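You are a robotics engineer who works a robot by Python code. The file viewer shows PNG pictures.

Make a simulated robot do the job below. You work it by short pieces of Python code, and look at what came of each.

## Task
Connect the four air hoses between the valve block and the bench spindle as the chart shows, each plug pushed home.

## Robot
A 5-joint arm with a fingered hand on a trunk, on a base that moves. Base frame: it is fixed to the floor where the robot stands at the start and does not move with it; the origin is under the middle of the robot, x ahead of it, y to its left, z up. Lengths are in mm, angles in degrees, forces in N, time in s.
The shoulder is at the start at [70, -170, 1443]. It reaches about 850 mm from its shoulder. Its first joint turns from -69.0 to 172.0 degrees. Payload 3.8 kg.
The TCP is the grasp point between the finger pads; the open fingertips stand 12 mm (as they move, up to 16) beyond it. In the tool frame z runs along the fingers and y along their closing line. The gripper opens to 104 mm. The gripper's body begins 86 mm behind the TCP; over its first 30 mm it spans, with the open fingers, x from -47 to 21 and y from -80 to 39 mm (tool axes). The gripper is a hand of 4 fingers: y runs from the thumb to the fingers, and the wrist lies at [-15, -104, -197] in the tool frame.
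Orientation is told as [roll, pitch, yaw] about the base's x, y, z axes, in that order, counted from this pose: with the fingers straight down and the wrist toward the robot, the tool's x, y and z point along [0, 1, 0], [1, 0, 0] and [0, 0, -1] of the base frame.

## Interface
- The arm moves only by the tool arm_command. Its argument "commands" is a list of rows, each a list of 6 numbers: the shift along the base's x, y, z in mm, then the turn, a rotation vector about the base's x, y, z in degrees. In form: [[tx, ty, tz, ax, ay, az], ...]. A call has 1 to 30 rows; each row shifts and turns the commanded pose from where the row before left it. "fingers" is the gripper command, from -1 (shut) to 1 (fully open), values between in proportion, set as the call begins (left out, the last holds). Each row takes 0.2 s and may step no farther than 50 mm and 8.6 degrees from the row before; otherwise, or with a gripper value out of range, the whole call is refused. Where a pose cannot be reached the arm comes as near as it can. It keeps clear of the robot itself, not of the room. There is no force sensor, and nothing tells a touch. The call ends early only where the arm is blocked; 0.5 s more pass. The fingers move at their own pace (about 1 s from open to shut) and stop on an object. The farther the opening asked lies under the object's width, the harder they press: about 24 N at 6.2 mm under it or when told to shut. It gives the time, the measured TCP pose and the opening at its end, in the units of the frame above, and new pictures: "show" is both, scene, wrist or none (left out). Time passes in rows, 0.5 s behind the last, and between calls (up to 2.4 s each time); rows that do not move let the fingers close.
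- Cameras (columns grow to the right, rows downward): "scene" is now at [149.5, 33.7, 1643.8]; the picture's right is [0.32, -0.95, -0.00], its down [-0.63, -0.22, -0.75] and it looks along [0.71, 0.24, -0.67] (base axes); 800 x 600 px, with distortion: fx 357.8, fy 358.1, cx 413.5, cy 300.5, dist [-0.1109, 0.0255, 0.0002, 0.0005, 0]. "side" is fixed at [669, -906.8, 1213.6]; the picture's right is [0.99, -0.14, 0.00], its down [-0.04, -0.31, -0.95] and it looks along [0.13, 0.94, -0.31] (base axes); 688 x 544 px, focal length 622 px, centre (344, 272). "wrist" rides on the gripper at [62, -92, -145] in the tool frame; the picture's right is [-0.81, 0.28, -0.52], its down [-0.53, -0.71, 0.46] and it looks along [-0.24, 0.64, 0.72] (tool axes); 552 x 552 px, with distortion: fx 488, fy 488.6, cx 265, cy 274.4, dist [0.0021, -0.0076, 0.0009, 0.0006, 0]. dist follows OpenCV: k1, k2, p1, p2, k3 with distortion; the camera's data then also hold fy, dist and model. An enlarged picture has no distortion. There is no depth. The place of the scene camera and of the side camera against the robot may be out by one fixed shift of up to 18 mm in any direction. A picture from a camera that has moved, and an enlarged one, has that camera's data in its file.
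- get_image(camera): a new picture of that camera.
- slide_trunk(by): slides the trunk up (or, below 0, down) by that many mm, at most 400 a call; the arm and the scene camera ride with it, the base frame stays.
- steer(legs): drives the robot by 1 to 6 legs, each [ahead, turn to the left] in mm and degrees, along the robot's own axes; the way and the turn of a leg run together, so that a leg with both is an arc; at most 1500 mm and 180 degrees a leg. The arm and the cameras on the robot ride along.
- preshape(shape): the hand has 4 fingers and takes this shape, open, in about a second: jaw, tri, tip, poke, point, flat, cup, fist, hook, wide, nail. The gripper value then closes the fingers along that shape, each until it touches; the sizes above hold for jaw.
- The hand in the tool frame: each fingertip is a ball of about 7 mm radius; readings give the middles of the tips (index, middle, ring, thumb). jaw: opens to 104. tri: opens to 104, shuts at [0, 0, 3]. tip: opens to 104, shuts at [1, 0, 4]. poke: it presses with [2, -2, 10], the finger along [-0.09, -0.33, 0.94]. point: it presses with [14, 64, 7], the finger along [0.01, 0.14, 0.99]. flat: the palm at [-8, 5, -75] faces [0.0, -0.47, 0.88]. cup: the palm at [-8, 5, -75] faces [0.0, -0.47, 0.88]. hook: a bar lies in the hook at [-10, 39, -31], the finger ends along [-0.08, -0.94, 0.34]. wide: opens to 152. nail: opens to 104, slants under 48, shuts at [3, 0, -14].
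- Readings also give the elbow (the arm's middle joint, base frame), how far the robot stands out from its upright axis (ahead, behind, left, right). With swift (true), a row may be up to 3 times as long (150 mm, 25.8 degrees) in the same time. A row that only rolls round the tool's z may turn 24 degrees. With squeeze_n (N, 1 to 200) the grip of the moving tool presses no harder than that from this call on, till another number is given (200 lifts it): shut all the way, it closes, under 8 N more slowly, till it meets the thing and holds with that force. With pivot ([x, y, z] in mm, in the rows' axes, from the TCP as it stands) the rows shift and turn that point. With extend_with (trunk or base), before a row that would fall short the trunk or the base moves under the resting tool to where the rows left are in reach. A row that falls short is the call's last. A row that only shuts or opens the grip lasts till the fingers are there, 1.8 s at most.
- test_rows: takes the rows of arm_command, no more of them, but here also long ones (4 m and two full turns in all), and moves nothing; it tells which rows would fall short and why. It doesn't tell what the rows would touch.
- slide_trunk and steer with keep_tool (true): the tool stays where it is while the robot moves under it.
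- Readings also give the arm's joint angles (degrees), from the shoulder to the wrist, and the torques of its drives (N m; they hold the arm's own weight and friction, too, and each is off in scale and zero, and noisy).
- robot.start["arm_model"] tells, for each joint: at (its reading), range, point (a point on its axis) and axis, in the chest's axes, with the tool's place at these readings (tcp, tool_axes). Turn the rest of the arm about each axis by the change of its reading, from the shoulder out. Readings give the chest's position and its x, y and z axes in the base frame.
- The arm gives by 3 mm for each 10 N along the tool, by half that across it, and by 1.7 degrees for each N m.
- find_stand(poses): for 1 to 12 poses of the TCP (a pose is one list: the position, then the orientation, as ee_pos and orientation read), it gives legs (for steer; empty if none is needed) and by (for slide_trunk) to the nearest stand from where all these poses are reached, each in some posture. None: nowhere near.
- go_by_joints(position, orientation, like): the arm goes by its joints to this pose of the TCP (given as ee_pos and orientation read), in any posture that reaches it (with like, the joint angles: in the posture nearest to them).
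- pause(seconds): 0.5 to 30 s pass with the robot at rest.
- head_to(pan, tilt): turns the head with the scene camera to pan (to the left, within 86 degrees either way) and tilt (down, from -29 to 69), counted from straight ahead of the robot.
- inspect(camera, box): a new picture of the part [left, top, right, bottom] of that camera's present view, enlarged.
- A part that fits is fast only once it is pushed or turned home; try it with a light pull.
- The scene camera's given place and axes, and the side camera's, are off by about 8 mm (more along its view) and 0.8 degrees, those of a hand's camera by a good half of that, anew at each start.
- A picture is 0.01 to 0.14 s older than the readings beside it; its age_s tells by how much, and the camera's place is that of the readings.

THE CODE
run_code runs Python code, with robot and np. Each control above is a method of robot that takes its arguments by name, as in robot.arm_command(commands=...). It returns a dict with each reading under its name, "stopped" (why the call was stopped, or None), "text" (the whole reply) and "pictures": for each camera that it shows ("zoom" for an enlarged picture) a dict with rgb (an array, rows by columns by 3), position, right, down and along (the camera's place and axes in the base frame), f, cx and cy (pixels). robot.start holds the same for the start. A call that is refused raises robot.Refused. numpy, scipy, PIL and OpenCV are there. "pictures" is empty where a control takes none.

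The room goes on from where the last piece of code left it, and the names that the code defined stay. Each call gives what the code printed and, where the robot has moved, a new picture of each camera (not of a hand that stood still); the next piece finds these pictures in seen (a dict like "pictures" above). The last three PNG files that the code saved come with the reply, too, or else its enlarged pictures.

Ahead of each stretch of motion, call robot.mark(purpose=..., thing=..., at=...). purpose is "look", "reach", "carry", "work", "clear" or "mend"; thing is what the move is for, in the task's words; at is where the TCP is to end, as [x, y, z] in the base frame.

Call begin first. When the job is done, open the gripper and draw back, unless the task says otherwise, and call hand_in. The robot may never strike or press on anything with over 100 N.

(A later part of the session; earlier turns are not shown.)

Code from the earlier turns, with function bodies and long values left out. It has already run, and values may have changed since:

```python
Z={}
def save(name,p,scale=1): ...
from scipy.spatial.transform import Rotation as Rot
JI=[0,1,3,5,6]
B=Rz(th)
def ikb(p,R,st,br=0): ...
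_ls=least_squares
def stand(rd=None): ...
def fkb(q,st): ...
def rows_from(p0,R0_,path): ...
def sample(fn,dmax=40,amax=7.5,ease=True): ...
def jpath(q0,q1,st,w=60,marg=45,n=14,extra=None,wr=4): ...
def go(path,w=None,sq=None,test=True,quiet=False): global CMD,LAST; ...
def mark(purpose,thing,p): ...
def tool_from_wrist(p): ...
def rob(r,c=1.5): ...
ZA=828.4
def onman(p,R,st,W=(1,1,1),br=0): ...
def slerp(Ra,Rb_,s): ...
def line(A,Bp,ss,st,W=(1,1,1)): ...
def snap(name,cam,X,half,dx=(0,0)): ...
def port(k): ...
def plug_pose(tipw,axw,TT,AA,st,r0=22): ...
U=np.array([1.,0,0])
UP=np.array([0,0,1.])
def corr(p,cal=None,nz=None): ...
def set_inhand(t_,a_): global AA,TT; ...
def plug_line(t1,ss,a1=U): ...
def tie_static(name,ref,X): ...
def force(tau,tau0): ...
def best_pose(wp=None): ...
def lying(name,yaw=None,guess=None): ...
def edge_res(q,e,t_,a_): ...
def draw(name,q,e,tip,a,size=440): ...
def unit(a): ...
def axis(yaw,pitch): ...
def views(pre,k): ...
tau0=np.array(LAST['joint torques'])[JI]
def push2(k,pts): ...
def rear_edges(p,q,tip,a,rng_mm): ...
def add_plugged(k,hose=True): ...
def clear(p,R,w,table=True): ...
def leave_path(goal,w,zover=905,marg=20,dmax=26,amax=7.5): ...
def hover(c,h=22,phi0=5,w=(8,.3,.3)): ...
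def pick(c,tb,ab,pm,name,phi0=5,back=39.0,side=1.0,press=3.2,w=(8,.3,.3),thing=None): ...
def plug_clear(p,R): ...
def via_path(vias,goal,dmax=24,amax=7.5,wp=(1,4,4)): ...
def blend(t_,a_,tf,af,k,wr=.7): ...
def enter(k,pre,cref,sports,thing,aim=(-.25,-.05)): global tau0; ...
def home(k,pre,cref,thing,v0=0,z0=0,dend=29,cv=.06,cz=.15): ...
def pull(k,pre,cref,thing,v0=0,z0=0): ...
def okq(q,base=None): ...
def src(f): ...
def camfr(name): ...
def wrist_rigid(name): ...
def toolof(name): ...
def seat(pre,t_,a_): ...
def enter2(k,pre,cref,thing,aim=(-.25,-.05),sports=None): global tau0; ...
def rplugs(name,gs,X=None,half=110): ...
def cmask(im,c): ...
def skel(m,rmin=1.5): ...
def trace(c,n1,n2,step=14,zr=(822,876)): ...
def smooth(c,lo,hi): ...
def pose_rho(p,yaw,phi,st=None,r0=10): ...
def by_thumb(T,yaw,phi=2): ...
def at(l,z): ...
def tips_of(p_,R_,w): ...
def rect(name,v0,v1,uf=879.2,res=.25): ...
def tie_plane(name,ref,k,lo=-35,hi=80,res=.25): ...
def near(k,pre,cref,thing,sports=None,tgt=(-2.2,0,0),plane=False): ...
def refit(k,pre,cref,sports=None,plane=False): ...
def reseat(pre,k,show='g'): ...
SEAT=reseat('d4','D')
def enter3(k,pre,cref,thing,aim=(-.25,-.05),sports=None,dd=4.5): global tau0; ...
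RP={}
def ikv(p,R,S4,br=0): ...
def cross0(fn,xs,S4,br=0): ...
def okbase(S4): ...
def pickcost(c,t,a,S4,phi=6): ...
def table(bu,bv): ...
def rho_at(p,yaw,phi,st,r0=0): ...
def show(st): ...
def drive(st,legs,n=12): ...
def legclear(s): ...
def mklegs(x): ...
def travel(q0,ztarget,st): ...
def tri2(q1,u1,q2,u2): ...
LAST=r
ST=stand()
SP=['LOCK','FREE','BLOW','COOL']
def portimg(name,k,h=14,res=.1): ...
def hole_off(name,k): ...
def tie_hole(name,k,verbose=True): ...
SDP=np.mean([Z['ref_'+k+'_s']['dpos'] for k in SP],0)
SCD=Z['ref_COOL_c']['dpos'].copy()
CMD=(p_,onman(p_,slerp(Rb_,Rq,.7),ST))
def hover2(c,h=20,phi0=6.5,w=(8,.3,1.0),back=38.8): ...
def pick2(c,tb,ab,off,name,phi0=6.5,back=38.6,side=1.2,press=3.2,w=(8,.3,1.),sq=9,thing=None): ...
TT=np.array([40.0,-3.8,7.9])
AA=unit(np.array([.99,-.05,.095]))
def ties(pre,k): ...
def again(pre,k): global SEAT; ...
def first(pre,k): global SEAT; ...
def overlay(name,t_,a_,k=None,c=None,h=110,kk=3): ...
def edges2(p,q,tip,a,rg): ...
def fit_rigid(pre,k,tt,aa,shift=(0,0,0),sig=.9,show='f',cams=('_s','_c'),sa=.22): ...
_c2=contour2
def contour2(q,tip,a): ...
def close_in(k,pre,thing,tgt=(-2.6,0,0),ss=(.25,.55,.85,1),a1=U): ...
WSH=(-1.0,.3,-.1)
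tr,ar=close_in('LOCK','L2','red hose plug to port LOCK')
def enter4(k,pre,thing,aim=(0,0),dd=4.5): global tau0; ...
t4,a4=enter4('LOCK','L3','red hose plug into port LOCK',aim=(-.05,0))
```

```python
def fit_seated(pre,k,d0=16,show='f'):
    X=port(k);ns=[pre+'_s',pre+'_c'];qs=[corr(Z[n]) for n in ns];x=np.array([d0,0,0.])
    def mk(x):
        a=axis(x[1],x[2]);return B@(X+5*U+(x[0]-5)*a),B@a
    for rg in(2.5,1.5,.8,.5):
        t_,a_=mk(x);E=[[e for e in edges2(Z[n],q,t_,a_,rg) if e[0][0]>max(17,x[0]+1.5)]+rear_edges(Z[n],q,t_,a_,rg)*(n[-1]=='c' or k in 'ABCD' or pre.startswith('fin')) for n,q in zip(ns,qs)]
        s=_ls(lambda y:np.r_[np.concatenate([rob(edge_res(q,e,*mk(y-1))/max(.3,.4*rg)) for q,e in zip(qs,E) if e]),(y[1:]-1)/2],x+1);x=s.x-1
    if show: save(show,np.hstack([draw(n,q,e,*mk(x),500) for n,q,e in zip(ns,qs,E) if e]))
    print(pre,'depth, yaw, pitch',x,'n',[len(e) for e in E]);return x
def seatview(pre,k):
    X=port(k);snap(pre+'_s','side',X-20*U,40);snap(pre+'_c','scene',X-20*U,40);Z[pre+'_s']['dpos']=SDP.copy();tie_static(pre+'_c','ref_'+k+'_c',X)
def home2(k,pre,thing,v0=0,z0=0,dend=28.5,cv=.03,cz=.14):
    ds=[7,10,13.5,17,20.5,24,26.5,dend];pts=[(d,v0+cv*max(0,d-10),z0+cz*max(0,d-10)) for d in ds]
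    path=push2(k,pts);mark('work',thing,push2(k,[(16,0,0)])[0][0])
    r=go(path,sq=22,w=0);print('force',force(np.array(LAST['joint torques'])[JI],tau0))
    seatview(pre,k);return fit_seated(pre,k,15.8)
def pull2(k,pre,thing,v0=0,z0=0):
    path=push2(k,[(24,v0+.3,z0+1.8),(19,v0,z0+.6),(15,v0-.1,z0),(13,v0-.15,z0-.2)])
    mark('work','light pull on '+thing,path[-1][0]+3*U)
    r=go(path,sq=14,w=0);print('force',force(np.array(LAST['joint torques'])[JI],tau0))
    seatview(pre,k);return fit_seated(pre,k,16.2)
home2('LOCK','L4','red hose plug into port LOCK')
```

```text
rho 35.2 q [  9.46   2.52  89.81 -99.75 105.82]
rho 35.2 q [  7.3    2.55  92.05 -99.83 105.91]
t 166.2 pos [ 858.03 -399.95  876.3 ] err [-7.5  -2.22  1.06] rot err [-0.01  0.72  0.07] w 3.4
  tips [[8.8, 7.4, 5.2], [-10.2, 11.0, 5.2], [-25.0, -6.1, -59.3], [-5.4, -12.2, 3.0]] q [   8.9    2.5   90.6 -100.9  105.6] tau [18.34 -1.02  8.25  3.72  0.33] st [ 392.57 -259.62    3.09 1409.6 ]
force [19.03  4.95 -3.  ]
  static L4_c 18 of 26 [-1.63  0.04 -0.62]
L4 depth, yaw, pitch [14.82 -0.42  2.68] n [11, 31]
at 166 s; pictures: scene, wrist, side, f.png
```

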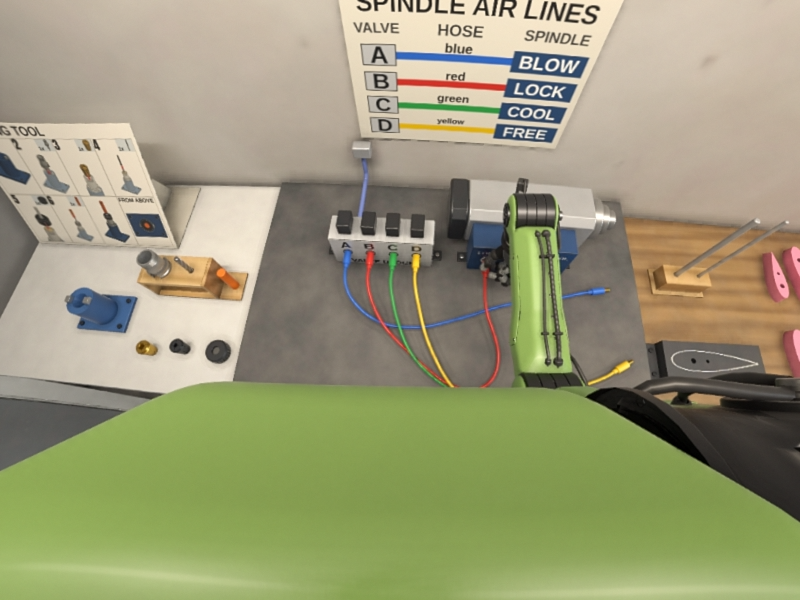

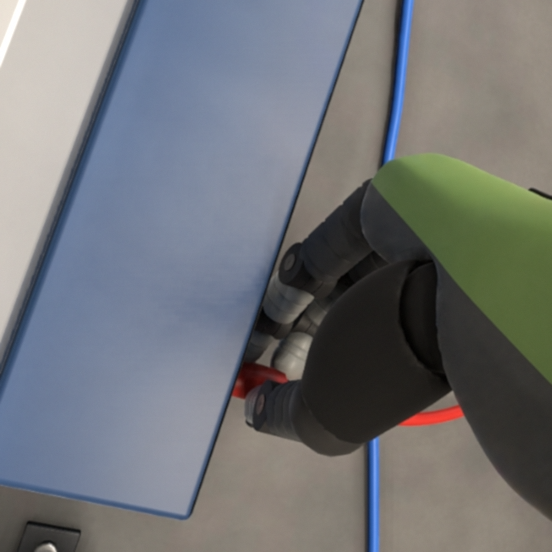

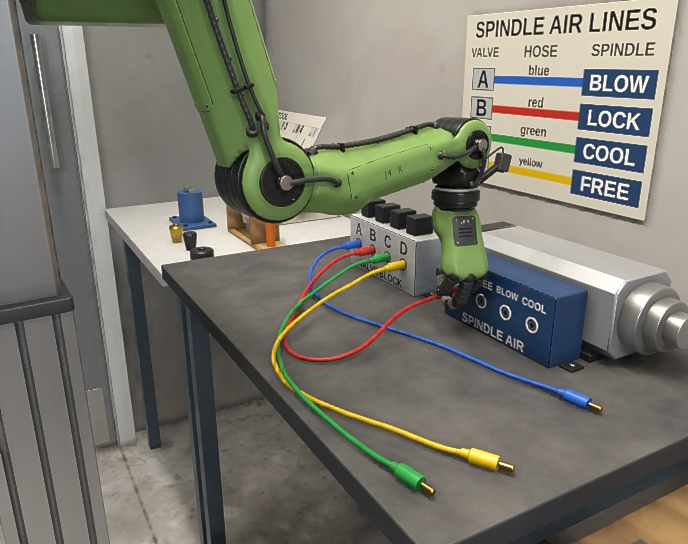

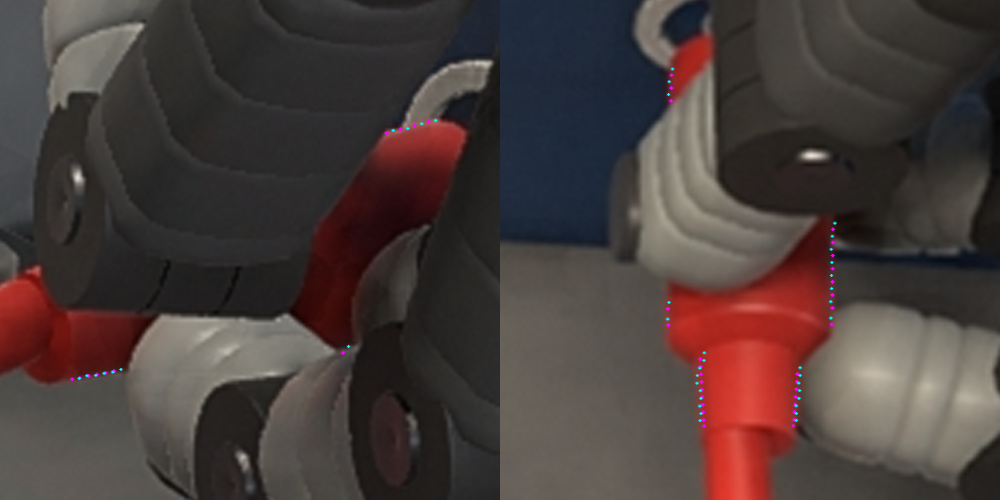

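```python
for d0 in(12,13.5): x=fit_seated('L4','LOCK',d0)
a_=axis(x[1],x[2]);t_=B@(port('LOCK')+5*U+(x[0]-5)*a_)
save('d',np.hstack([overlay('L4_s',t_,B@a_,h=100,kk=3),overlay('L4_c',t_,B@a_,h=75,kk=4)]))
print(LAST['fingertips'])
```

```text
L4 depth, yaw, pitch [13.03 -0.49  2.47] n [17, 47]
L4 depth, yaw, pitch [13.   -0.5   2.43] n [18, 47]
[[8.8, 7.4, 5.2], [-10.2, 11.0, 5.2], [-25.0, -6.1, -59.3], [-5.4, -12.2, 3.0]]
at 166 s; pictures: f.png, d.png
```

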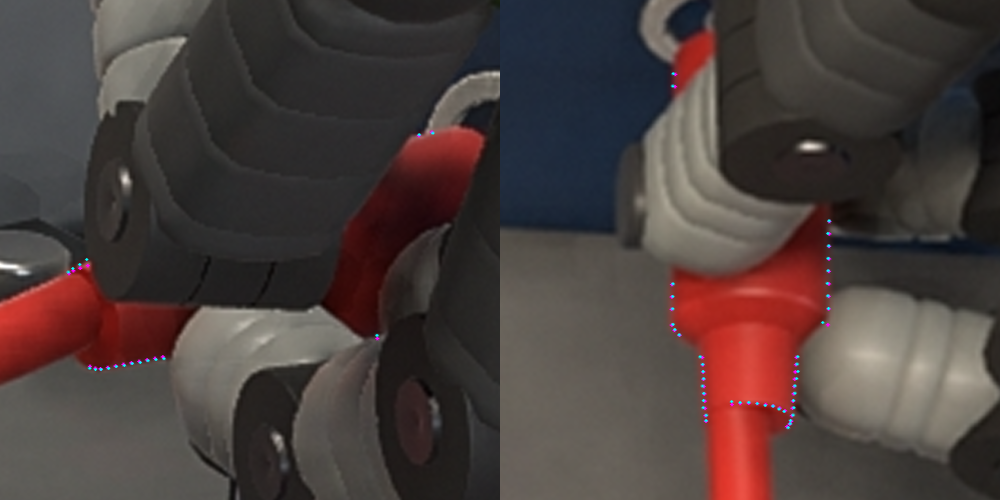

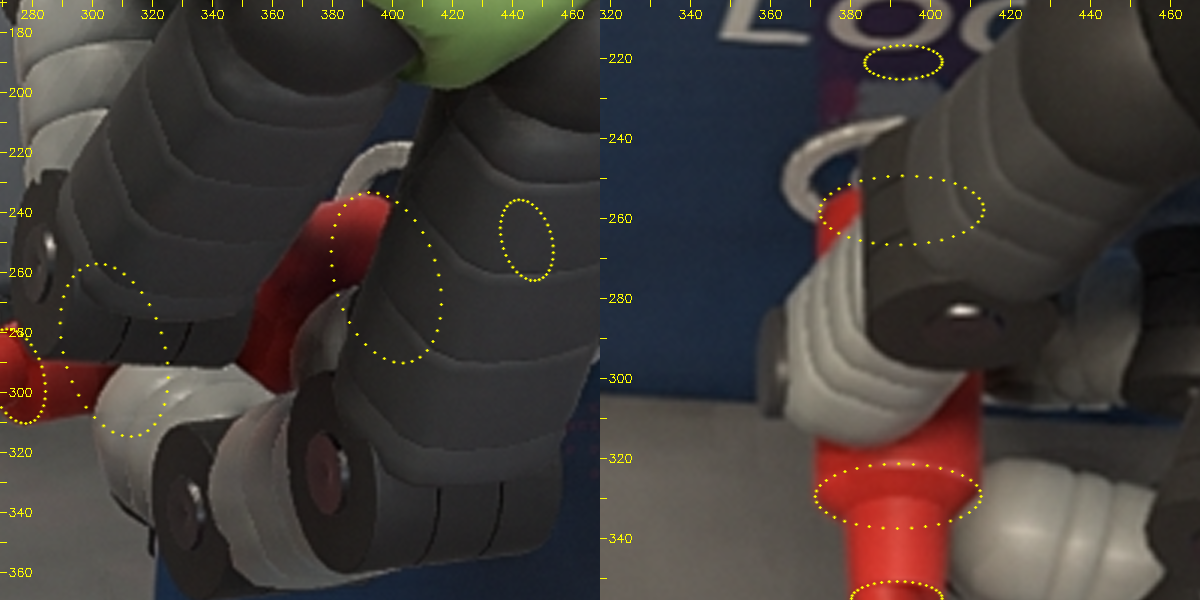

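```python
p3,R3=tool_from_wrist(Z['L3_wrist']);R3=B.T@R3
cmd3=push2('LOCK',[(4.5,-.05,0)])[0]
off3=(B.T@t4-R3@SEAT[0])-cmd3[0];dR=Rot.from_matrix(R3@cmd3[1].T).as_rotvec(degrees=True);print(off3,dR)
unl=push2('LOCK',[(24,.3,1.6),(20,.1,.6)])
TTs,AAs=TT.copy(),AA.copy()
AA=unit(np.array([.995,-.035,.085]));TTa=np.array([0,-1.8,3.4])+AA*39.8
R_=plug_pose(port('LOCK')+13*U,U,TTa,AA,ST,35)[1];TT=TTa+R_.T@(off3*[0,1,1]);print(TT)
new=push2('LOCK',[(12.6,0,0)])[0]
mid=[(unl[-1][0]+(new[0]-unl[-1][0])*s,onman(unl[-1][0]+(new[0]-unl[-1][0])*s,slerp(unl[-1][1],new[1],s),ST)) for s in(.1,.55,1)]
print(CMD[0],unl[-1][0],new[0],[round(np.linalg.norm(r_[3:]),1) for r_ in rows_from(*unl[-1],mid)])
```

```text
rho 35.1 q [   5.35    2.54   94.46 -100.3   106.  ]
[0.51 0.33 0.76] [ 0.06 -0.18  0.26]
rho 35.2 q [  7.98   2.54  91.3  -99.77 105.88]
[39.64 -3.9   6.35]
rho 34.6 q [  5.76   2.76  93.56 -96.75  97.38]
[ 865.53 -397.73  875.24] [ 857.03 -398.18  873.26] [ 851.01 -396.91  871.79] [np.float64(0.9), np.float64(4.1), np.float64(4.1)]
at 166 s; pictures: none, as the robot has not moved
```

```python
mark('mend','red hose plug in port LOCK: fresh grip to push it home',new[0])
go(unl,quiet=True)
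go(mid,w=21)
seatview('L5','LOCK');x=fit_seated('L5','LOCK',13)
a_=axis(x[1],x[2]);t_=port('LOCK')+5*U+(x[0]-5)*a_;pb,Rb_=best_pose();tt=Rb_.T@(t_-pb-np.array([-.3,.6,.6]));aa=Rb_.T@a_;print('in hand',tt,aa,'at x=0',tt-aa*tt[0]/aa[0])
```

```text
t 167.9 pos [ 851.12 -397.55  874.2 ] err [ 0.12 -0.64  2.41] rot err [ 0.06 -0.    0.14] w 21.3
  tips [[10.2, 20.4, 3.5], [-8.7, 18.2, 3.8], [-25.3, -7.0, -56.7], [-2.1, -21.0, 2.9]] q [  5.9   2.7  93.9 -97.2  97.3] tau [ 8.57  1.28  6.01  0.18 -0.07] st [ 394.83 -259.33    3.12 1409.5 ]
  static L5_c 15 of 18 [-1.56  0.2  -0.59]
L5 depth, yaw, pitch [12.78 -0.36  1.73] n [14, 52]
in hand [39.76 -2.3   7.82] [ 1.   -0.04  0.06] at x=0 [ 0.   -0.57  5.6 ]
at 168 s; pictures: scene, wrist, side, f.png
```

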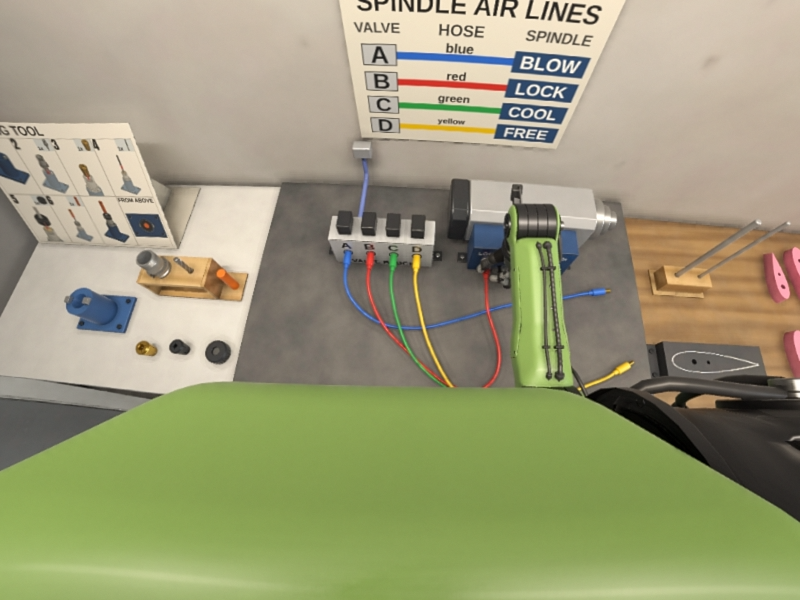

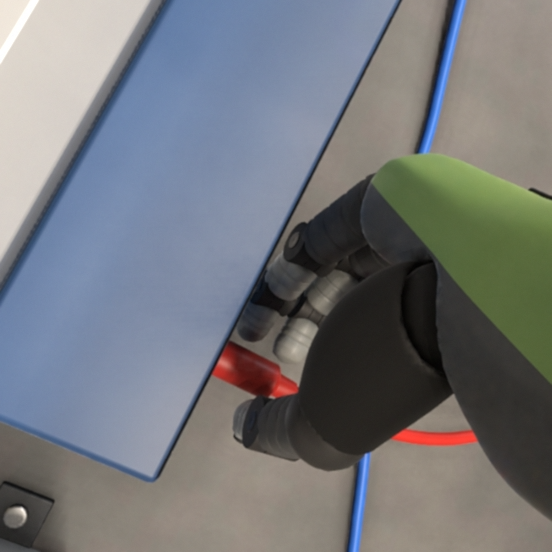

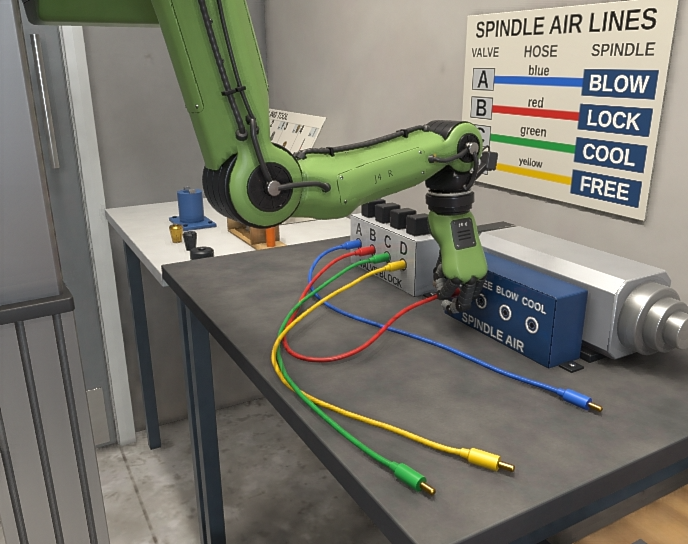

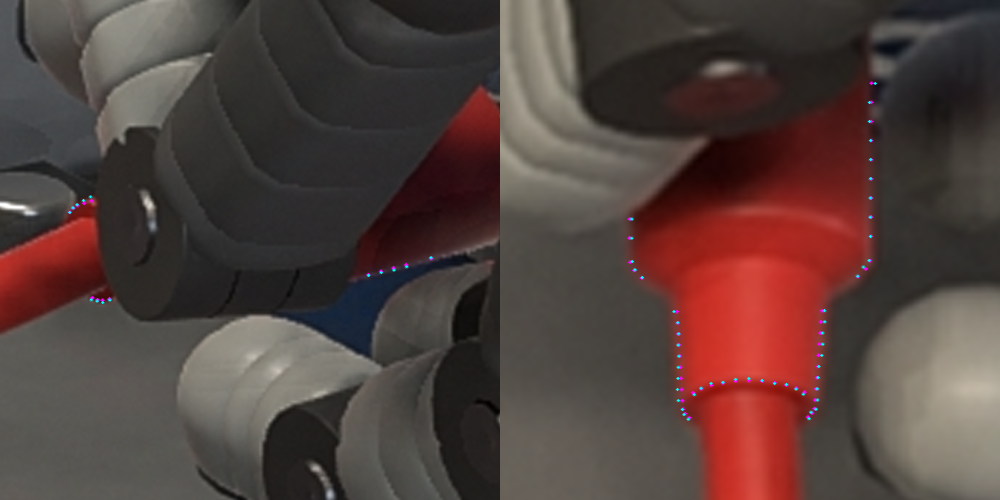

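```python
dv=CMD[1]@np.array([0,.7,1.7]);print(dv)
g_=push2('LOCK',[(12.6,dv[1],dv[2])])
mark('work','red hose plug into port LOCK',g_[0][0]+4*U)
go(g_*3,w=0,sq=22,quiet=True);print(LAST['fingertips'],LAST['width'])
tau1=np.array(LAST['joint torques'])[JI];print('force',force(tau1,tau0))
pts=[(d,dv[1]+.03*(d-12.6),dv[2]+.9*min(1,(d-12.6)/5)+.13*(d-12.6)) for d in(15,18.5,22,25.5,28,30)]
go(push2('LOCK',pts));print('force',force(np.array(LAST['joint torques'])[JI],tau0))
seatview('L6','LOCK');x=fit_seated('L6','LOCK',15.5)
```

```text
[ 0.12  0.38 -1.79]
rho 34.7 q [  5.74   2.71  93.22 -96.39  97.39]
[[9.5, 11.4, 4.1], [-9.4, 9.8, 1.9], [-25.0, -5.5, -58.6], [0.1, -13.1, 1.6]] 9.5
force [0.44 0.42 0.49]
rho 34.7 q [  8.73   2.69  90.1  -96.26  97.25]
t 170.4 pos [ 858.12 -396.44  873.5 ] err [-10.29  -0.43   0.35] rot err [0.02 1.07 0.08] w 8.1
  tips [[8.1, 11.1, 3.9], [-8.9, 10.5, 3.9], [-25.6, -5.2, -66.1], [-1.8, -12.3, 2.6]] q [  8.    2.6  91.  -97.6  97.2] tau [20.24  1.24  9.68  4.27  0.49] st [ 393.07 -259.17    3.09 1409.3 ]
force [20.68  1.19  0.18]
  static L6_c 19 of 25 [-1.31 -0.08 -0.5 ]
L6 depth, yaw, pitch [16.75  2.27  0.85] n [13, 48]
at 170 s; pictures: scene, wrist, side, f.png
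```

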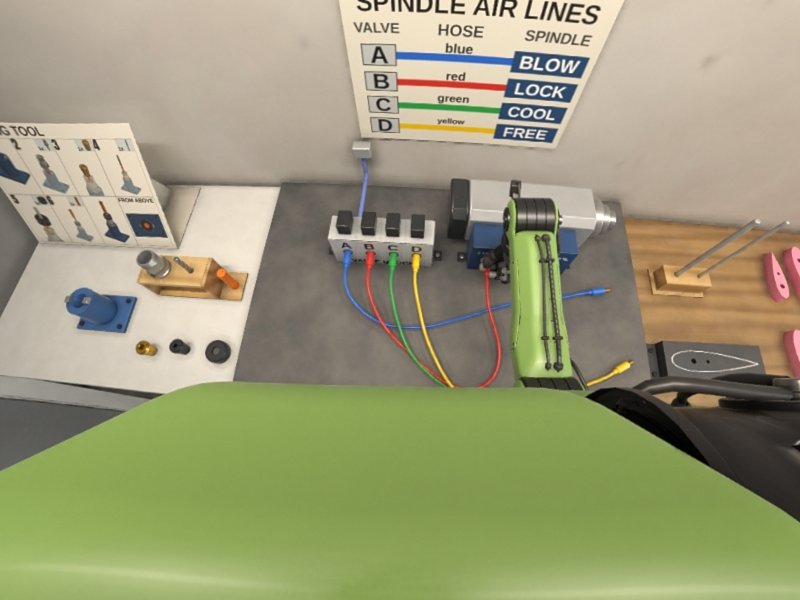

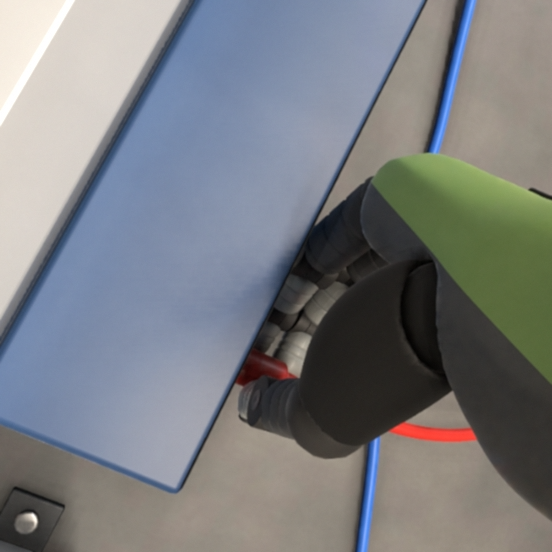

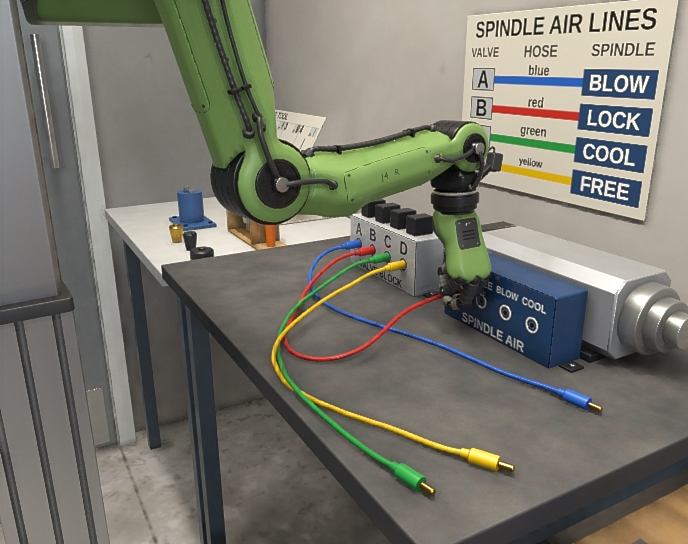

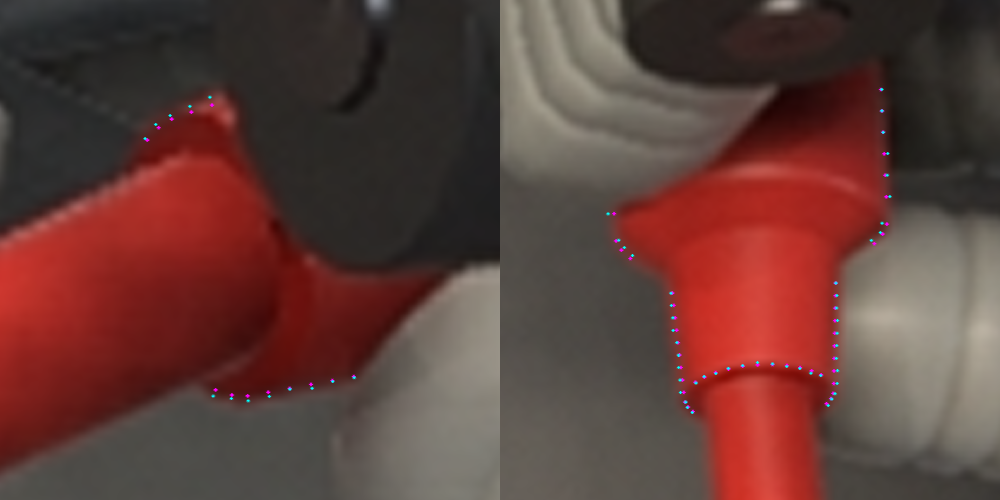

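```python
path=push2('LOCK',[(25,.7,.6),(20,.5,-.4),(16.5,.4,-.9),(14.3,.4,-1.1)])
mark('work','light pull on red hose plug in port LOCK',path[-1][0]+3*U)
go(path,sq=14,w=0);print('force',force(np.array(LAST['joint torques'])[JI],tau0))
seatview('L7','LOCK');x=fit_seated('L7','LOCK',16.3)
add_plugged('LOCK')
RP.update(rplugs('rp_y',{'yellow':(RP['yellow'][0][:2],-60.4)},half=50))
show(ST)
```

```text
rho 34.7 q [  6.04   2.71  92.99 -96.46  97.37]
t 171.4 pos [ 855.24 -396.92  872.4 ] err [ 2.54 -0.41  1.71] rot err [ 0.1  -0.17  0.03] w 8.4
  tips [[9.1, 11.4, 3.1], [-8.9, 10.5, 3.9], [-25.6, -5.2, -66.1], [0.2, -13.7, 2.8]] q [  6.3   2.7  93.3 -96.8  97.4] tau [ 7.06  1.48  5.54 -0.62 -0.13] st [ 397.06 -258.05    3.14 1409.4 ]
force [-4.18 -0.63  1.78]
  static L7_c 18 of 25 [-1.61  0.06 -0.61]
L7 depth, yaw, pitch [16.81  1.75  1.03] n [7, 46]
yellow [ 685.25 -718.4   828.4 ] [-60.4   0. ] {'n': [67], 'med': 0.11, 'pin': 0.1, 'body': -0.11, 'rim': -0.09, 'tip': 0.64}
stand [ 395.49 -257.65    3.11 1410.  ]
  red    rho [-3.8 -0.4  2.7] [  22.   23.   50. -105.  154.] | LOCK 34.5 [  1.   3.  99. -97.  95.] 34.5 [  8.   3.  91. -96.  95.]
  yellow rho [-10.6  -6.3  -2.9] [  -5.   26.   81. -112.  149.] | FREE 29.2 [  1.   8.  99. -97.  95.] 29.6 [  8.   8.  91. -96.  94.]
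  blue   rho [nan  4.  7.] [  32.   20.   37. -100.  159.] | BLOW 24.0 [  0.  13.  99. -97.  95.] 24.8 [  8.  12.  90. -95.  94.]
  green  rho [-32.3 -24.8 -17.6] [  -1.   24.   66. -125.  159.] | COOL 18.9 [  0.  18.  97. -95.  95.] 20.1 [  8.  17.  88. -93.  93.]
at 171 s; pictures: scene, wrist, side, f.png
```

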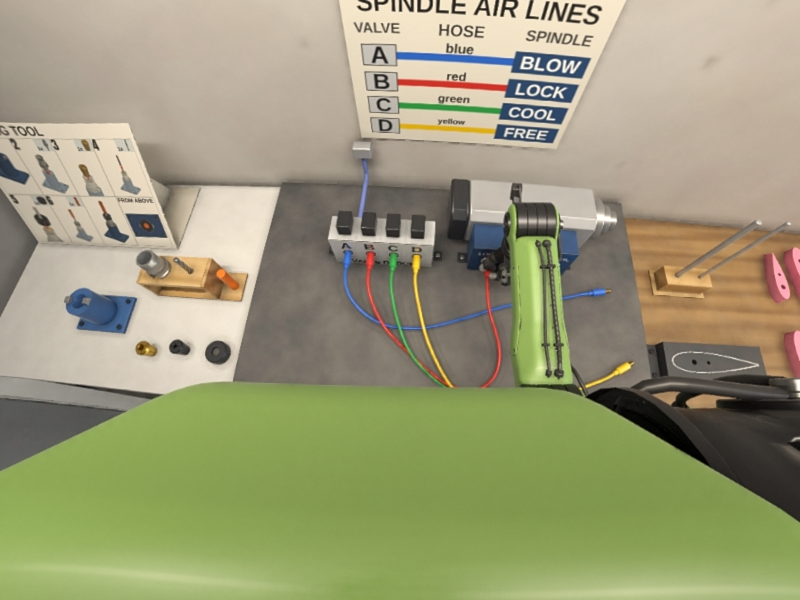

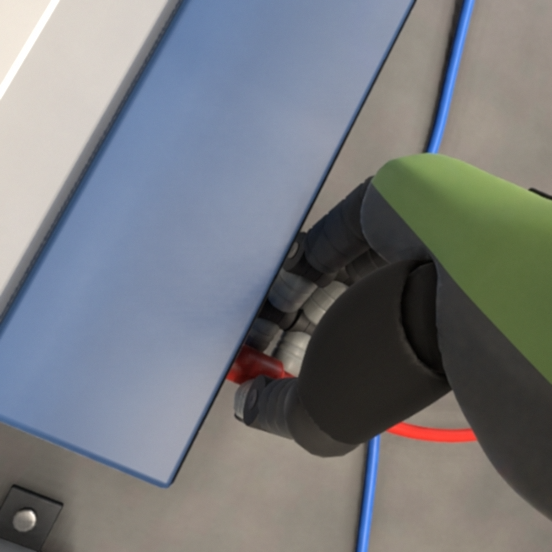

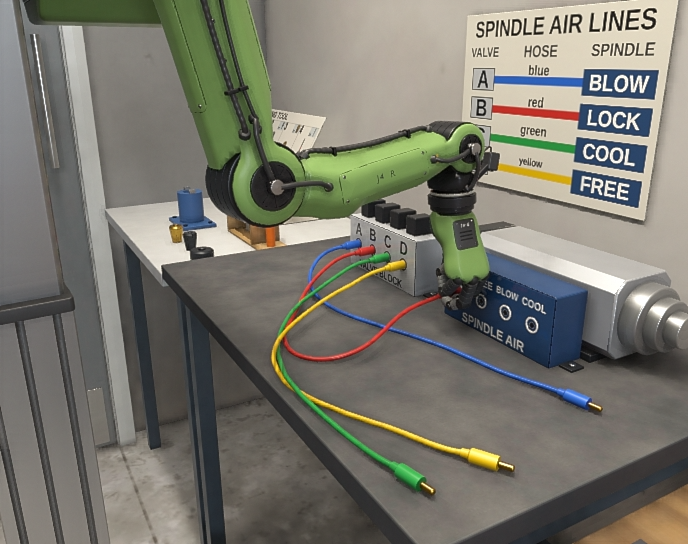

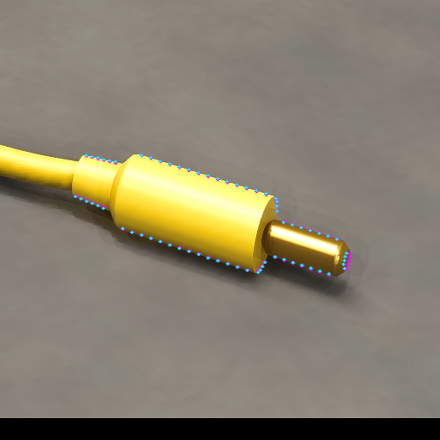

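```python
for z in(1450,1470,1484): show(np.r_[ST[:3],z])
for h in(-3,-6,-9): 
    for z in(1440,1484): show(np.r_[ST[:2],h,z])
```

```text
stand [ 395.49 -257.65    3.11 1450.  ]
  red    rho [0.4 2.5 5.2] [ 24.  21.  39. -94. 155.] | LOCK 34.7 [  1.   3.  91. -89.  95.] 34.6 [  9.   3.  82. -88.  95.]
  yellow rho [-7.5 -3.3  0.1] [  -4.   25.   73. -102.  150.] | FREE 29.7 [  1.   7.  92. -89.  95.] 30.1 [  8.   7.  82. -88.  94.]
  blue   rho [nan nan nan] [nan nan nan nan nan] | BLOW 24.9 [  1.  12.  91. -89.  95.] 25.6 [  8.  12.  81. -87.  94.]
  green  rho [-28.  -21.2 -14.1] [   1.   22.   58. -115.  160.] | COOL 20.2 [  0.  17.  89. -87.  95.] 21.2 [  8.  16.  79. -85.  93.]
stand [ 395.49 -257.65    3.11 1470.  ]
  red    rho [nan nan 6.7] [nan nan nan nan nan] | LOCK 34.8 [  1.   2.  87. -85.  95.] 34.7 [  9.   3.  78. -84.  95.]
  yellow rho [-5.9 -1.7  1.6] [ -3.  24.  68. -97. 150.] | FREE 30.0 [  1.   7.  87. -85.  95.] 30.3 [  9.   7.  78. -84.  94.]
  blue   rho [nan nan nan] [nan nan nan nan nan] | BLOW 25.3 [  1.  12.  86. -84.  95.] 26.0 [  9.  11.  77. -83.  94.]
  green  rho [-25.4 -19.2 -12.3] [   2.   21.   53. -109.  161.] | COOL 20.8 [  1.  16.  84. -83.  95.] 21.8 [  9.  16.  75. -81.  93.]
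stand [ 395.49 -257.65    3.11 1484.  ]
  red    rho [nan nan nan] [nan nan nan nan nan] | LOCK 34.8 [  2.   2.  84. -82.  95.] 34.8 [ 10.   2.  74. -81.  95.]
  yellow rho [-4.7 -0.6  2.7] [ -2.  23.  65. -93. 150.] | FREE 30.2 [  1.   7.  84. -82.  95.] 30.5 [  9.   7.  74. -81.  94.]
  blue   rho [nan nan nan] [nan nan nan nan nan] | BLOW 25.6 [  1.  12.  83. -82.  95.] 26.3 [  9.  11.  73. -80.  94.]
  green  rho [-23.4 -17.8 -10.9] [   3.   21.   49. -105.  161.] | COOL 21.2 [  1.  16.  81. -80.  95.] 22.2 [ 10.  15.  71. -78.  93.]
stand [ 395.49 -257.65   -3.   1440.  ]
  red    rho [ nan 10.1 12.5] [ 21.  18.  51. -95. 153.] | LOCK 38.6 [  4.  -2.  90. -90.  90.] 38.7 [ 12.  -2.  80. -88.  90.]
  yellow rho [0.9 4.1 6.5] [  -3.   23.   79. -100.  146.] | FREE 33.8 [  4.   3.  90. -91.  89.] 34.2 [ 12.   3.  80. -88.  89.]
  blue   rho [nan nan nan] [nan nan nan nan nan] | BLOW 29.0 [  5.   8.  89. -90.  89.] 29.8 [ 12.   7.  79. -88.  88.]
  green  rho [-18.6 -11.1  -4.9] [  -3.   21.   72. -114.  159.] | COOL 24.3 [  5.  13.  87. -88.  88.] 25.5 [ 13.  11.  77. -86.  87.]
stand [ 395.49 -257.65   -3.   1484.  ]
  red    rho [nan nan nan] [nan nan nan nan nan] | LOCK 38.5 [  5.  -2.  80. -81.  90.] 38.6 [ 13.  -2.  69. -79.  90.]
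  yellow rho [4.  7.1 9.3] [ -2.  21.  69. -89. 146.] | FREE 34.0 [  5.   3.  80. -82.  89.] 34.4 [ 13.   2.  69. -79.  89.]
  blue   rho [nan nan nan] [nan nan nan nan nan] | BLOW 29.6 [  6.   7.  79. -81.  89.] 30.4 [ 14.   7.  68. -78.  88.]
  green  rho [-14.5  -7.4  -1.3] [  -1.   20.   63. -103.  160.] | COOL 25.3 [  6.  12.  77. -79.  88.] 26.4 [ 15.  11.  66. -77.  87.]
stand [ 395.49 -257.65   -6.   1440.  ]
  red    rho [ nan 14.3 16.2] [ 20.  17.  54. -93. 152.] | LOCK 40.6 [  6.  -4.  87. -90.  87.] 40.6 [ 13.  -4.  77. -88.  87.]
  yellow rho [5.2 7.9 9.7] [ -3.  22.  81. -98. 144.] | FREE 35.8 [  6.   1.  87. -90.  86.] 36.3 [ 14.   0.  77. -88.  86.]
  blue   rho [nan nan nan] [nan nan nan nan nan] | BLOW 31.1 [  7.   6.  87. -90.  86.] 32.0 [ 15.   5.  76. -87.  85.]
  green  rho [-12.8  -5.7  -0.3] [  -4.   20.   77. -112.  158.] | COOL 26.5 [  7.  10.  85. -88.  85.] 27.8 [ 15.   9.  74. -85.  84.]
stand [ 395.49 -257.65   -6.   1484.  ]
  red    rho [nan nan nan] [nan nan nan nan nan] | LOCK 40.3 [  7.  -4.  77. -81.  87.] 40.4 [ 15.  -4.  66. -78.  87.]
  yellow rho [ 8.  10.5 12.3] [ -1.  20.  70. -87. 144.] | FREE 35.9 [  7.   1.  77. -81.  86.] 36.3 [ 15.   0.  66. -78.  86.]
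  blue   rho [nan nan nan] [nan nan nan nan nan] | BLOW 31.5 [  8.   5.  77. -80.  86.] 32.3 [ 16.   4.  65. -77.  85.]
  green  rho [-9.1 -2.2  3.1] [  -2.   19.   68. -101.  159.] | COOL 27.2 [  9.   9.  75. -79.  85.] 28.4 [ 17.   8.  63. -76.  84.]
stand [ 395.49 -257.65   -9.   1440.  ]
  red    rho [ nan  nan 19.8] [nan nan nan nan nan] | LOCK 42.5 [  7.  -6.  85. -90.  84.] 42.6 [ 15.  -6.  74. -87.  85.]
  yellow rho [ 9.2 11.4 12.8] [ -2.  20.  82. -96. 142.] | FREE 37.8 [  8.  -1.  85. -90.  84.] 38.3 [ 16.  -2.  74. -87.  84.]
  blue   rho [nan nan nan] [nan nan nan nan nan] | BLOW 33.2 [  9.   3.  84. -89.  83.] 34.1 [ 17.   3.  73. -86.  83.]
  green  rho [-6.9 -0.5  4.1] [  -5.   19.   81. -109.  157.] | COOL 28.6 [ 10.   8.  83. -88.  82.] 29.9 [ 18.   7.  71. -85.  81.]
stand [ 395.49 -257.65   -9.   1484.  ]
  red    rho [nan nan nan] [nan nan nan nan nan] | LOCK 42.0 [  8.  -5.  75. -80.  84.] 42.1 [ 17.  -6.  63. -77.  85.]
  yellow rho [11.8 13.8 15.1] [ -0.  19.  71. -86. 142.] | FREE 37.7 [  9.  -1.  75. -81.  84.] 38.2 [ 17.  -2.  63. -77.  84.]
  blue   rho [nan nan nan] [nan nan nan nan nan] | BLOW 33.4 [ 10.   3.  74. -80.  83.] 34.2 [ 18.   2.  62. -77.  83.]
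  green  rho [-3.5  2.7  7.2] [ -3.  18.  72. -98. 158.] | COOL 29.2 [ 11.   7.  72. -78.  82.] 30.4 [ 20.   6.  60. -75.  81.]
at 171 s; pictures: none, as the robot has not moved
```

```python
ST4=ST+[0,0,0,45.];p1=CMD[0]+np.array([-4,-4,7]);A=(p1,onman(p1,CMD[1],ST));A2=(p1+45*UP,A[1])
STo=ST.copy();ST=ST4
RP['yellow']=(RP['yellow'][0]+[1.5,-.3,0],RP['yellow'][1]);OFFP=np.array([.5,-.8,1.8])
H=hover2('yellow',back=38.2)
qa=ikb(*A2,ST)[0];qg=ikb(*H,ST)[0]
Qf=jpath(qa,qg,ST,w=30,marg=22,extra=lambda s,p,R,q:[max(0,min(915,H[0][2]+(1-s)*150)-p[2])/2])
pth=sample(lambda s:fkb(Qf(s),ST),dmax=34,amax=7.5);pth[-1]=H
for p_,R_ in pth: print(p_,round(clear(p_,R_,30)),ikb(p_,R_,ST)[0])
ST=STo
print([round(clear(A[0]+h*UP,A[1],32)) for h in(0,5,10,15,20,30,45)])
```

```text
yellow [ 666.59 -685.73  853.  ] [ 8.96  6.53 -0.39] [  -9.65   26.58   82.67 -100.32  144.76] clear 104
  grasp [ 666.6  -685.72  833.04] [ 5.4   6.51 -0.21] [ -7.05  25.21  76.14 -97.53 146.98] clear 97
[ 841.96 -415.01  923.8 ] 20 [  4.61   4.55  96.43 -99.48  99.51]
[ 826.9  -443.34  925.19] 37 [   2.88    7.35   98.66 -102.17  103.81]
[ 810.67 -471.05  925.49] 55 [   1.05   10.13  100.41 -104.49  108.21]
[ 793.7  -498.29  924.53] 69 [  -0.82   12.86  101.58 -106.37  112.73]
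[ 776.39 -525.22  921.97] 82 [  -2.68   15.52  102.03 -107.73  117.36]
[ 759.1  -551.9   917.43] 79 [  -4.46   18.03  101.62 -108.48  122.04]
[ 742.1  -578.25  910.54] 73 [  -6.07   20.31  100.23 -108.51  126.7 ]
[ 725.47 -604.04  901.1 ] 65 [  -7.42   22.3    97.8  -107.78  131.23]
[ 709.07 -628.94  889.19] 54 [  -8.46   23.94   94.39 -106.32  135.51]
[ 692.5  -652.61  875.18] 41 [  -9.17   25.2    90.12 -104.19  139.48]
[ 675.27 -674.74  859.54] 26 [  -9.56   26.12   85.12 -101.51  143.11]
[ 666.09 -684.93  851.2 ] 18 [  -9.64   26.43   82.4  -100.02  144.8 ]
[6, 10, 9, 10, 12, 12, 12]
at 171 s; pictures: none, as the robot has not moved
```

```python
mark('clear','red hose plug in port LOCK',A2[0])
go(line(CMD,A,[.05,.4,1],ST),w=31,quiet=True)
r=robot.slide_trunk(by=45);LAST=r;ST=ST4.copy();CMD=A2;print(stand(),best_pose()[0]-CMD[0])
mark('reach','yellow hose plug at the spindle side',H[0]-20*UP)
go(pth)
snap('Y1','wrist',RP['yellow'][0]-22*RP['yellow'][1],42)
tb2,ab,pm,Rm_=lying('Y1',guess=RP['yellow'])
```

```text
[ 396.02 -258.5     3.1  1453.5 ] [ 0.89 -1.02  1.25]
t 177.1 pos [ 665.66 -686.16  852.5 ] err [-0.43 -1.24  1.3 ] rot err [-0.12  0.06  0.18] w 30.5
  tips [[8.1, 22.1, 4.2], [-9.5, 21.3, 2.9], [-25.5, -6.7, -55.8], [0.1, -24.5, 3.0]] q [  -9.7   26.5   83.1 -100.8  144.7] tau [ 4.14  7.54  4.23 -0.37 -0.04] st [ 395.8  -258.52    3.1  1453.5 ]
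plug [ 684.72 -720.13  828.4 ] [-60.02  -0.  ] {'n': [60], 'med': 0.1, 'pin': 0.13, 'body': -0.06, 'rim': -0.05, 'tip': 0.08}
hand [ 665.95 -685.72  852.36] off [-0.14 -0.8   1.16] | in hand: skew 8.7 at x=0 [ 0.    1.18 24.12] s 36.3
at 177 s; pictures: scene, wrist, side, f.png
```

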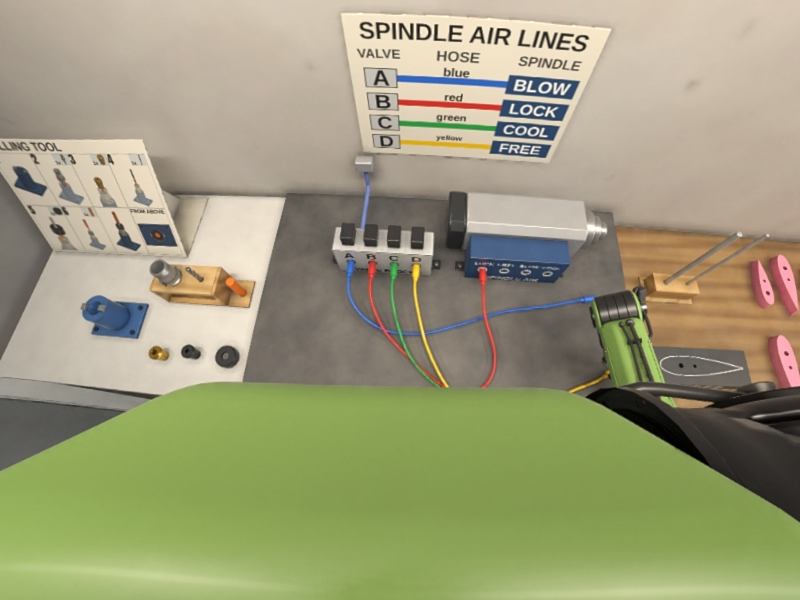

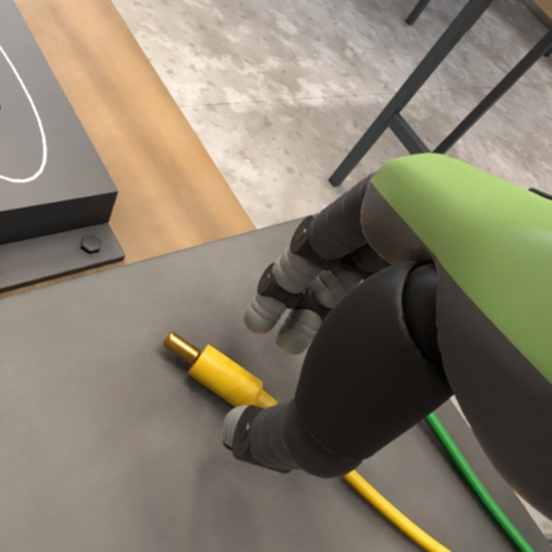

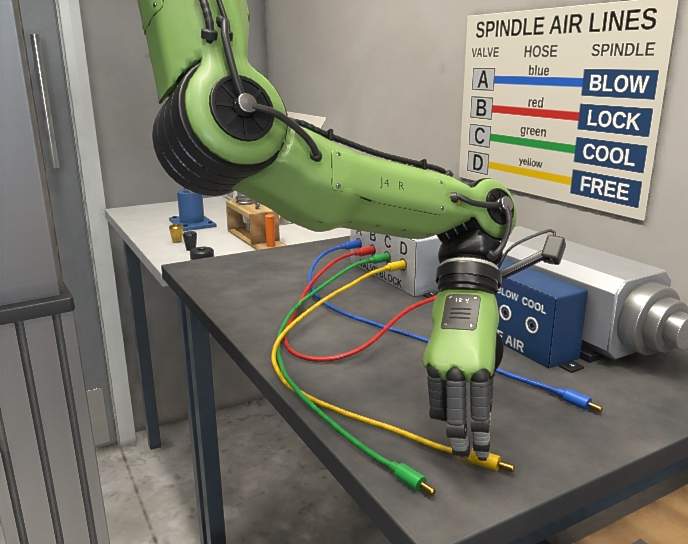

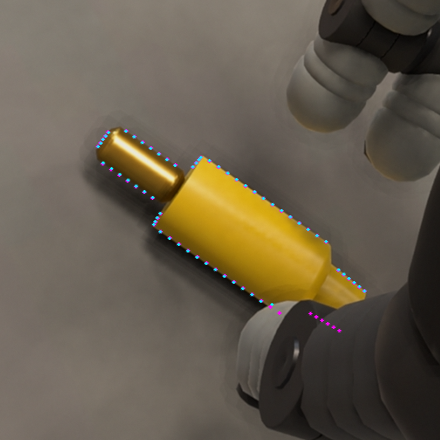

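```python
tb,ab,pm,Rm_=pick2('yellow',np.array([685.5,-719.6,ZA]),axis(-60.2,0),[-.1,-.8,.9],'Y2',back=38.0,sq=11)
```

```text
grasp [ 665.34 -686.86  833.04] [ 5.61  6.52 -0.22] [ -7.39  25.36  76.38 -97.3  146.73]
t 179.3 pos [ 665.09 -687.34  832.9 ] err [-0.35 -1.27  3.96] rot err [-0.28  0.29 -0.02] w 10.8
  tips [[8.1, 11.1, 3.7], [-9.2, 10.2, 3.7], [-25.5, -6.7, -55.8], [-0.1, -18.3, 3.3]] q [ -7.2  25.3  76.5 -97.9 146.6] tau [ 4.48  4.79  4.49  0.85 -0.1 ] st [ 394.31 -257.94    3.1  1453.8 ]
plug [ 688.79 -717.24  828.4 ] [-56.49   0.  ] {'n': [52], 'med': 0.1, 'pin': 0.12, 'body': -0.08, 'rim': -0.1, 'tip': 0.2}
hand [ 664.73 -687.4   832.46] off [-0.7  -1.34  3.52] | in hand: skew 1.9 at x=0 [ 0.   -3.6   4.06] s 37.8
at 179 s; pictures: scene, wrist, side, f.png
```

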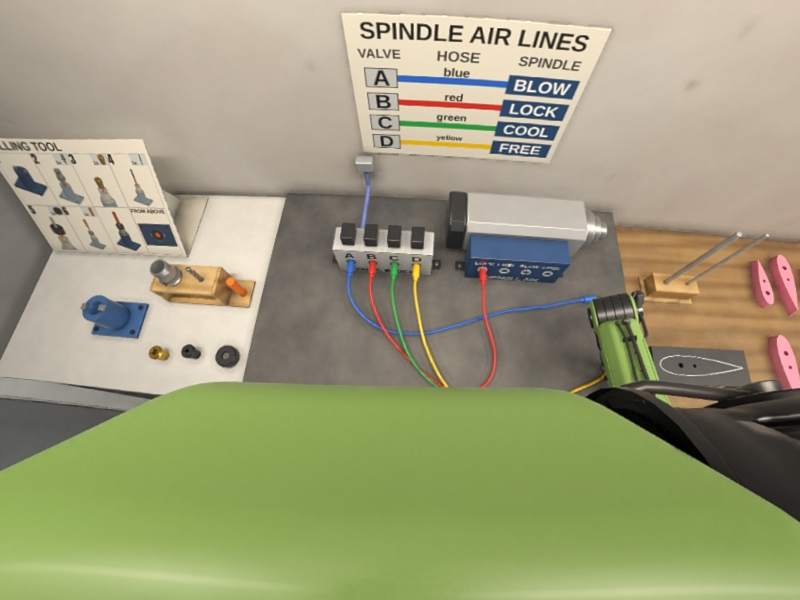

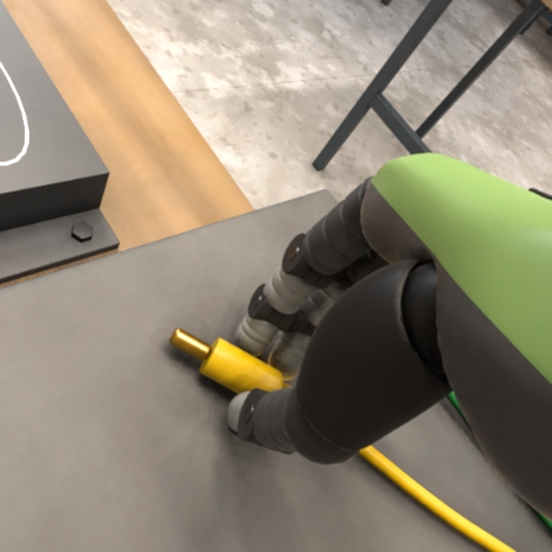

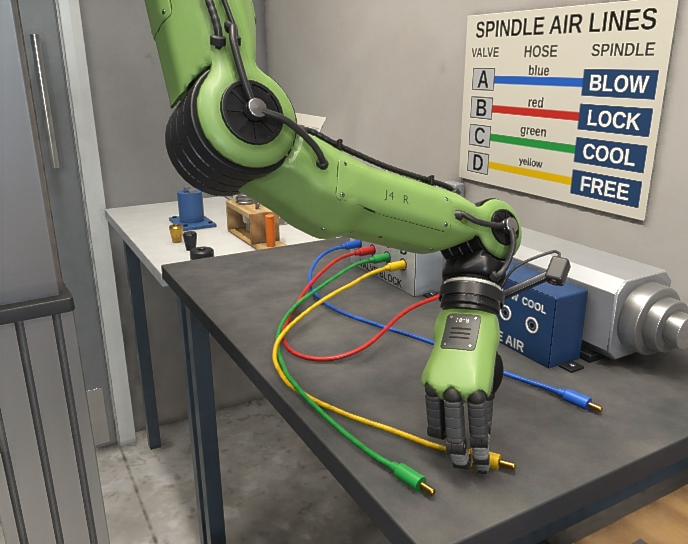

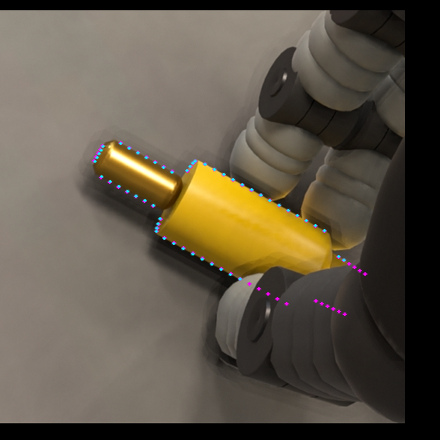

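```python
for k in SP[1:]:
    snap('ref_'+k+'_c','scene',port(k)-20*U,40);Z['ref_'+k+'_c']['dpos']=SCD.copy();tie_hole('ref_'+k+'_c',k)
TT=np.array([37.8,-5.0,8.2]);AA=unit(np.array([.99,-.07,.105]))
OFF=np.array([.4,-.3,1.5])
pp,Rp,rho,qp=plug_pose(port('FREE')-16*U-OFF,U,TT,AA,ST,30);print(pp,rho,qp)
c0=CMD[0].copy()
path=via_path([(c0+[1,1,12],-55),(c0+[20,8,38],-50),((760,-622,890),-29),((805,-535,892),-10),((821,-470,883),-1.5)],(pp,Rp),dmax=27)
mark('carry','yellow hose plug to port FREE',pp)
go(path)
WSH=(-.3,.6,.4)
views('F1','FREE');tr,ar=first('F1','FREE')
```

```text
hole ref_FREE_c [-1.22 -0.06 -0.63] r 3.86 left [-0. -0.]
  hole ref_BLOW_c [-1.21 -0.06 -0.62] r 3.81 left [-0.    0.01]
  hole ref_COOL_c [-1.17 -0.22 -0.54] r 3.8 left [0. 0.]
[ 823.45 -446.95  871.73] 30.224286486385285 [  0.86   7.31  89.96 -88.79  99.84]
[ 666.02 -685.8   836.26] [-53.8    0.13] 3 132 [  -5.42   24.99   74.6  -100.05  148.38]
[ 676.66 -681.64  859.11] [-52.56   0.01] 26 125 [  -5.49   25.69   79.63 -104.71  147.06]
[ 696.72 -672.63  872.96] [-47.15  -0.  ] 39 117 [  -6.05   26.02   84.64 -104.69  143.02]
[ 717.85 -659.4   881.15] [-41.58  -0.  ] 47 118 [  -5.97   25.67   88.02 -103.39  138.66]
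[ 738.26 -643.83  886.67] [-35.96   0.  ] 52 128 [  -5.48   24.9    90.34 -101.69  133.98]
[ 757.06 -625.8   889.8 ] [-30.19   0.01] 54 105 [ -4.8   23.73  91.89 -99.7  128.95]
[ 772.72 -604.78  890.84] [-24.41   0.01] 55 77 [ -4.2   22.15  93.03 -97.66 123.79]
[ 785.71 -581.96  891.51] [-19.06   0.02] 55 55 [ -3.53  20.29  93.89 -96.05 118.83]
[ 796.65 -558.09  891.92] [-14.16   0.02] 55 42 [ -2.76  18.2   94.43 -94.83 114.13]
[ 805.74 -533.45  892.04] [-9.8   0.02] 55 33 [ -1.92  15.95  94.67 -93.93 109.81]
[ 813.21 -508.35  890.2 ] [-5.97  0.03] 50 25 [ -1.03  13.53  94.29 -92.95 105.94]
[ 819.03 -483.11  885.94] [-2.78  0.03] 43 20 [ -0.16  11.01  93.22 -91.74 102.69]
[ 822.65 -458.36  878.34] [-0.64  0.03] 39 16 [  0.56   8.5   91.44 -90.1  100.5 ]
[ 823.45 -446.95  871.73] [0. 0.] 28 15 [  0.86   7.31  89.96 -88.79  99.84]
t 182.6 pos [ 825.26 -446.58  872.5 ] err [1.81 0.37 0.77] rot err [0.03 0.02 0.16] w 8.3
  tips [[8.3, 9.5, 4.1], [-8.7, 9.7, 3.3], [-25.9, -5.3, -65.8], [-0.4, -14.5, 2.9]] q [  1.    7.2  90.4 -89.3  99.7] tau [ 7.29  1.76  6.25  0.12 -0.05] st [ 396.67 -258.76    3.1  1454.  ]
  static F1_c 17 of 22 [-1.28 -0.04 -0.49]
  fine n 101 med 0.014 sd [0.05 0.02 0.24 0.06 0.12]
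  fine n 101 med 0.014 sd [0.05 0.02 0.24 0.06 0.12]
seat (array([37.66, -7.44,  7.31]), array([ 0.99, -0.13,  0.08])) at x=0 [ 0.   -2.36  4.11]
  by the hand [-15.24   2.99   2.15] [2.67 2.95]
  rigid fit   [-15.27   2.94   1.26] [2.7  2.96] x [-0.03 -0.07 -0.9  -0.03  0.01] n [19, 66] med [0.07, 0.14] sd [0.08 0.05 0.08 0.12 0.17]
at 183 s; pictures: scene, wrist, side, g.png, f.png
```

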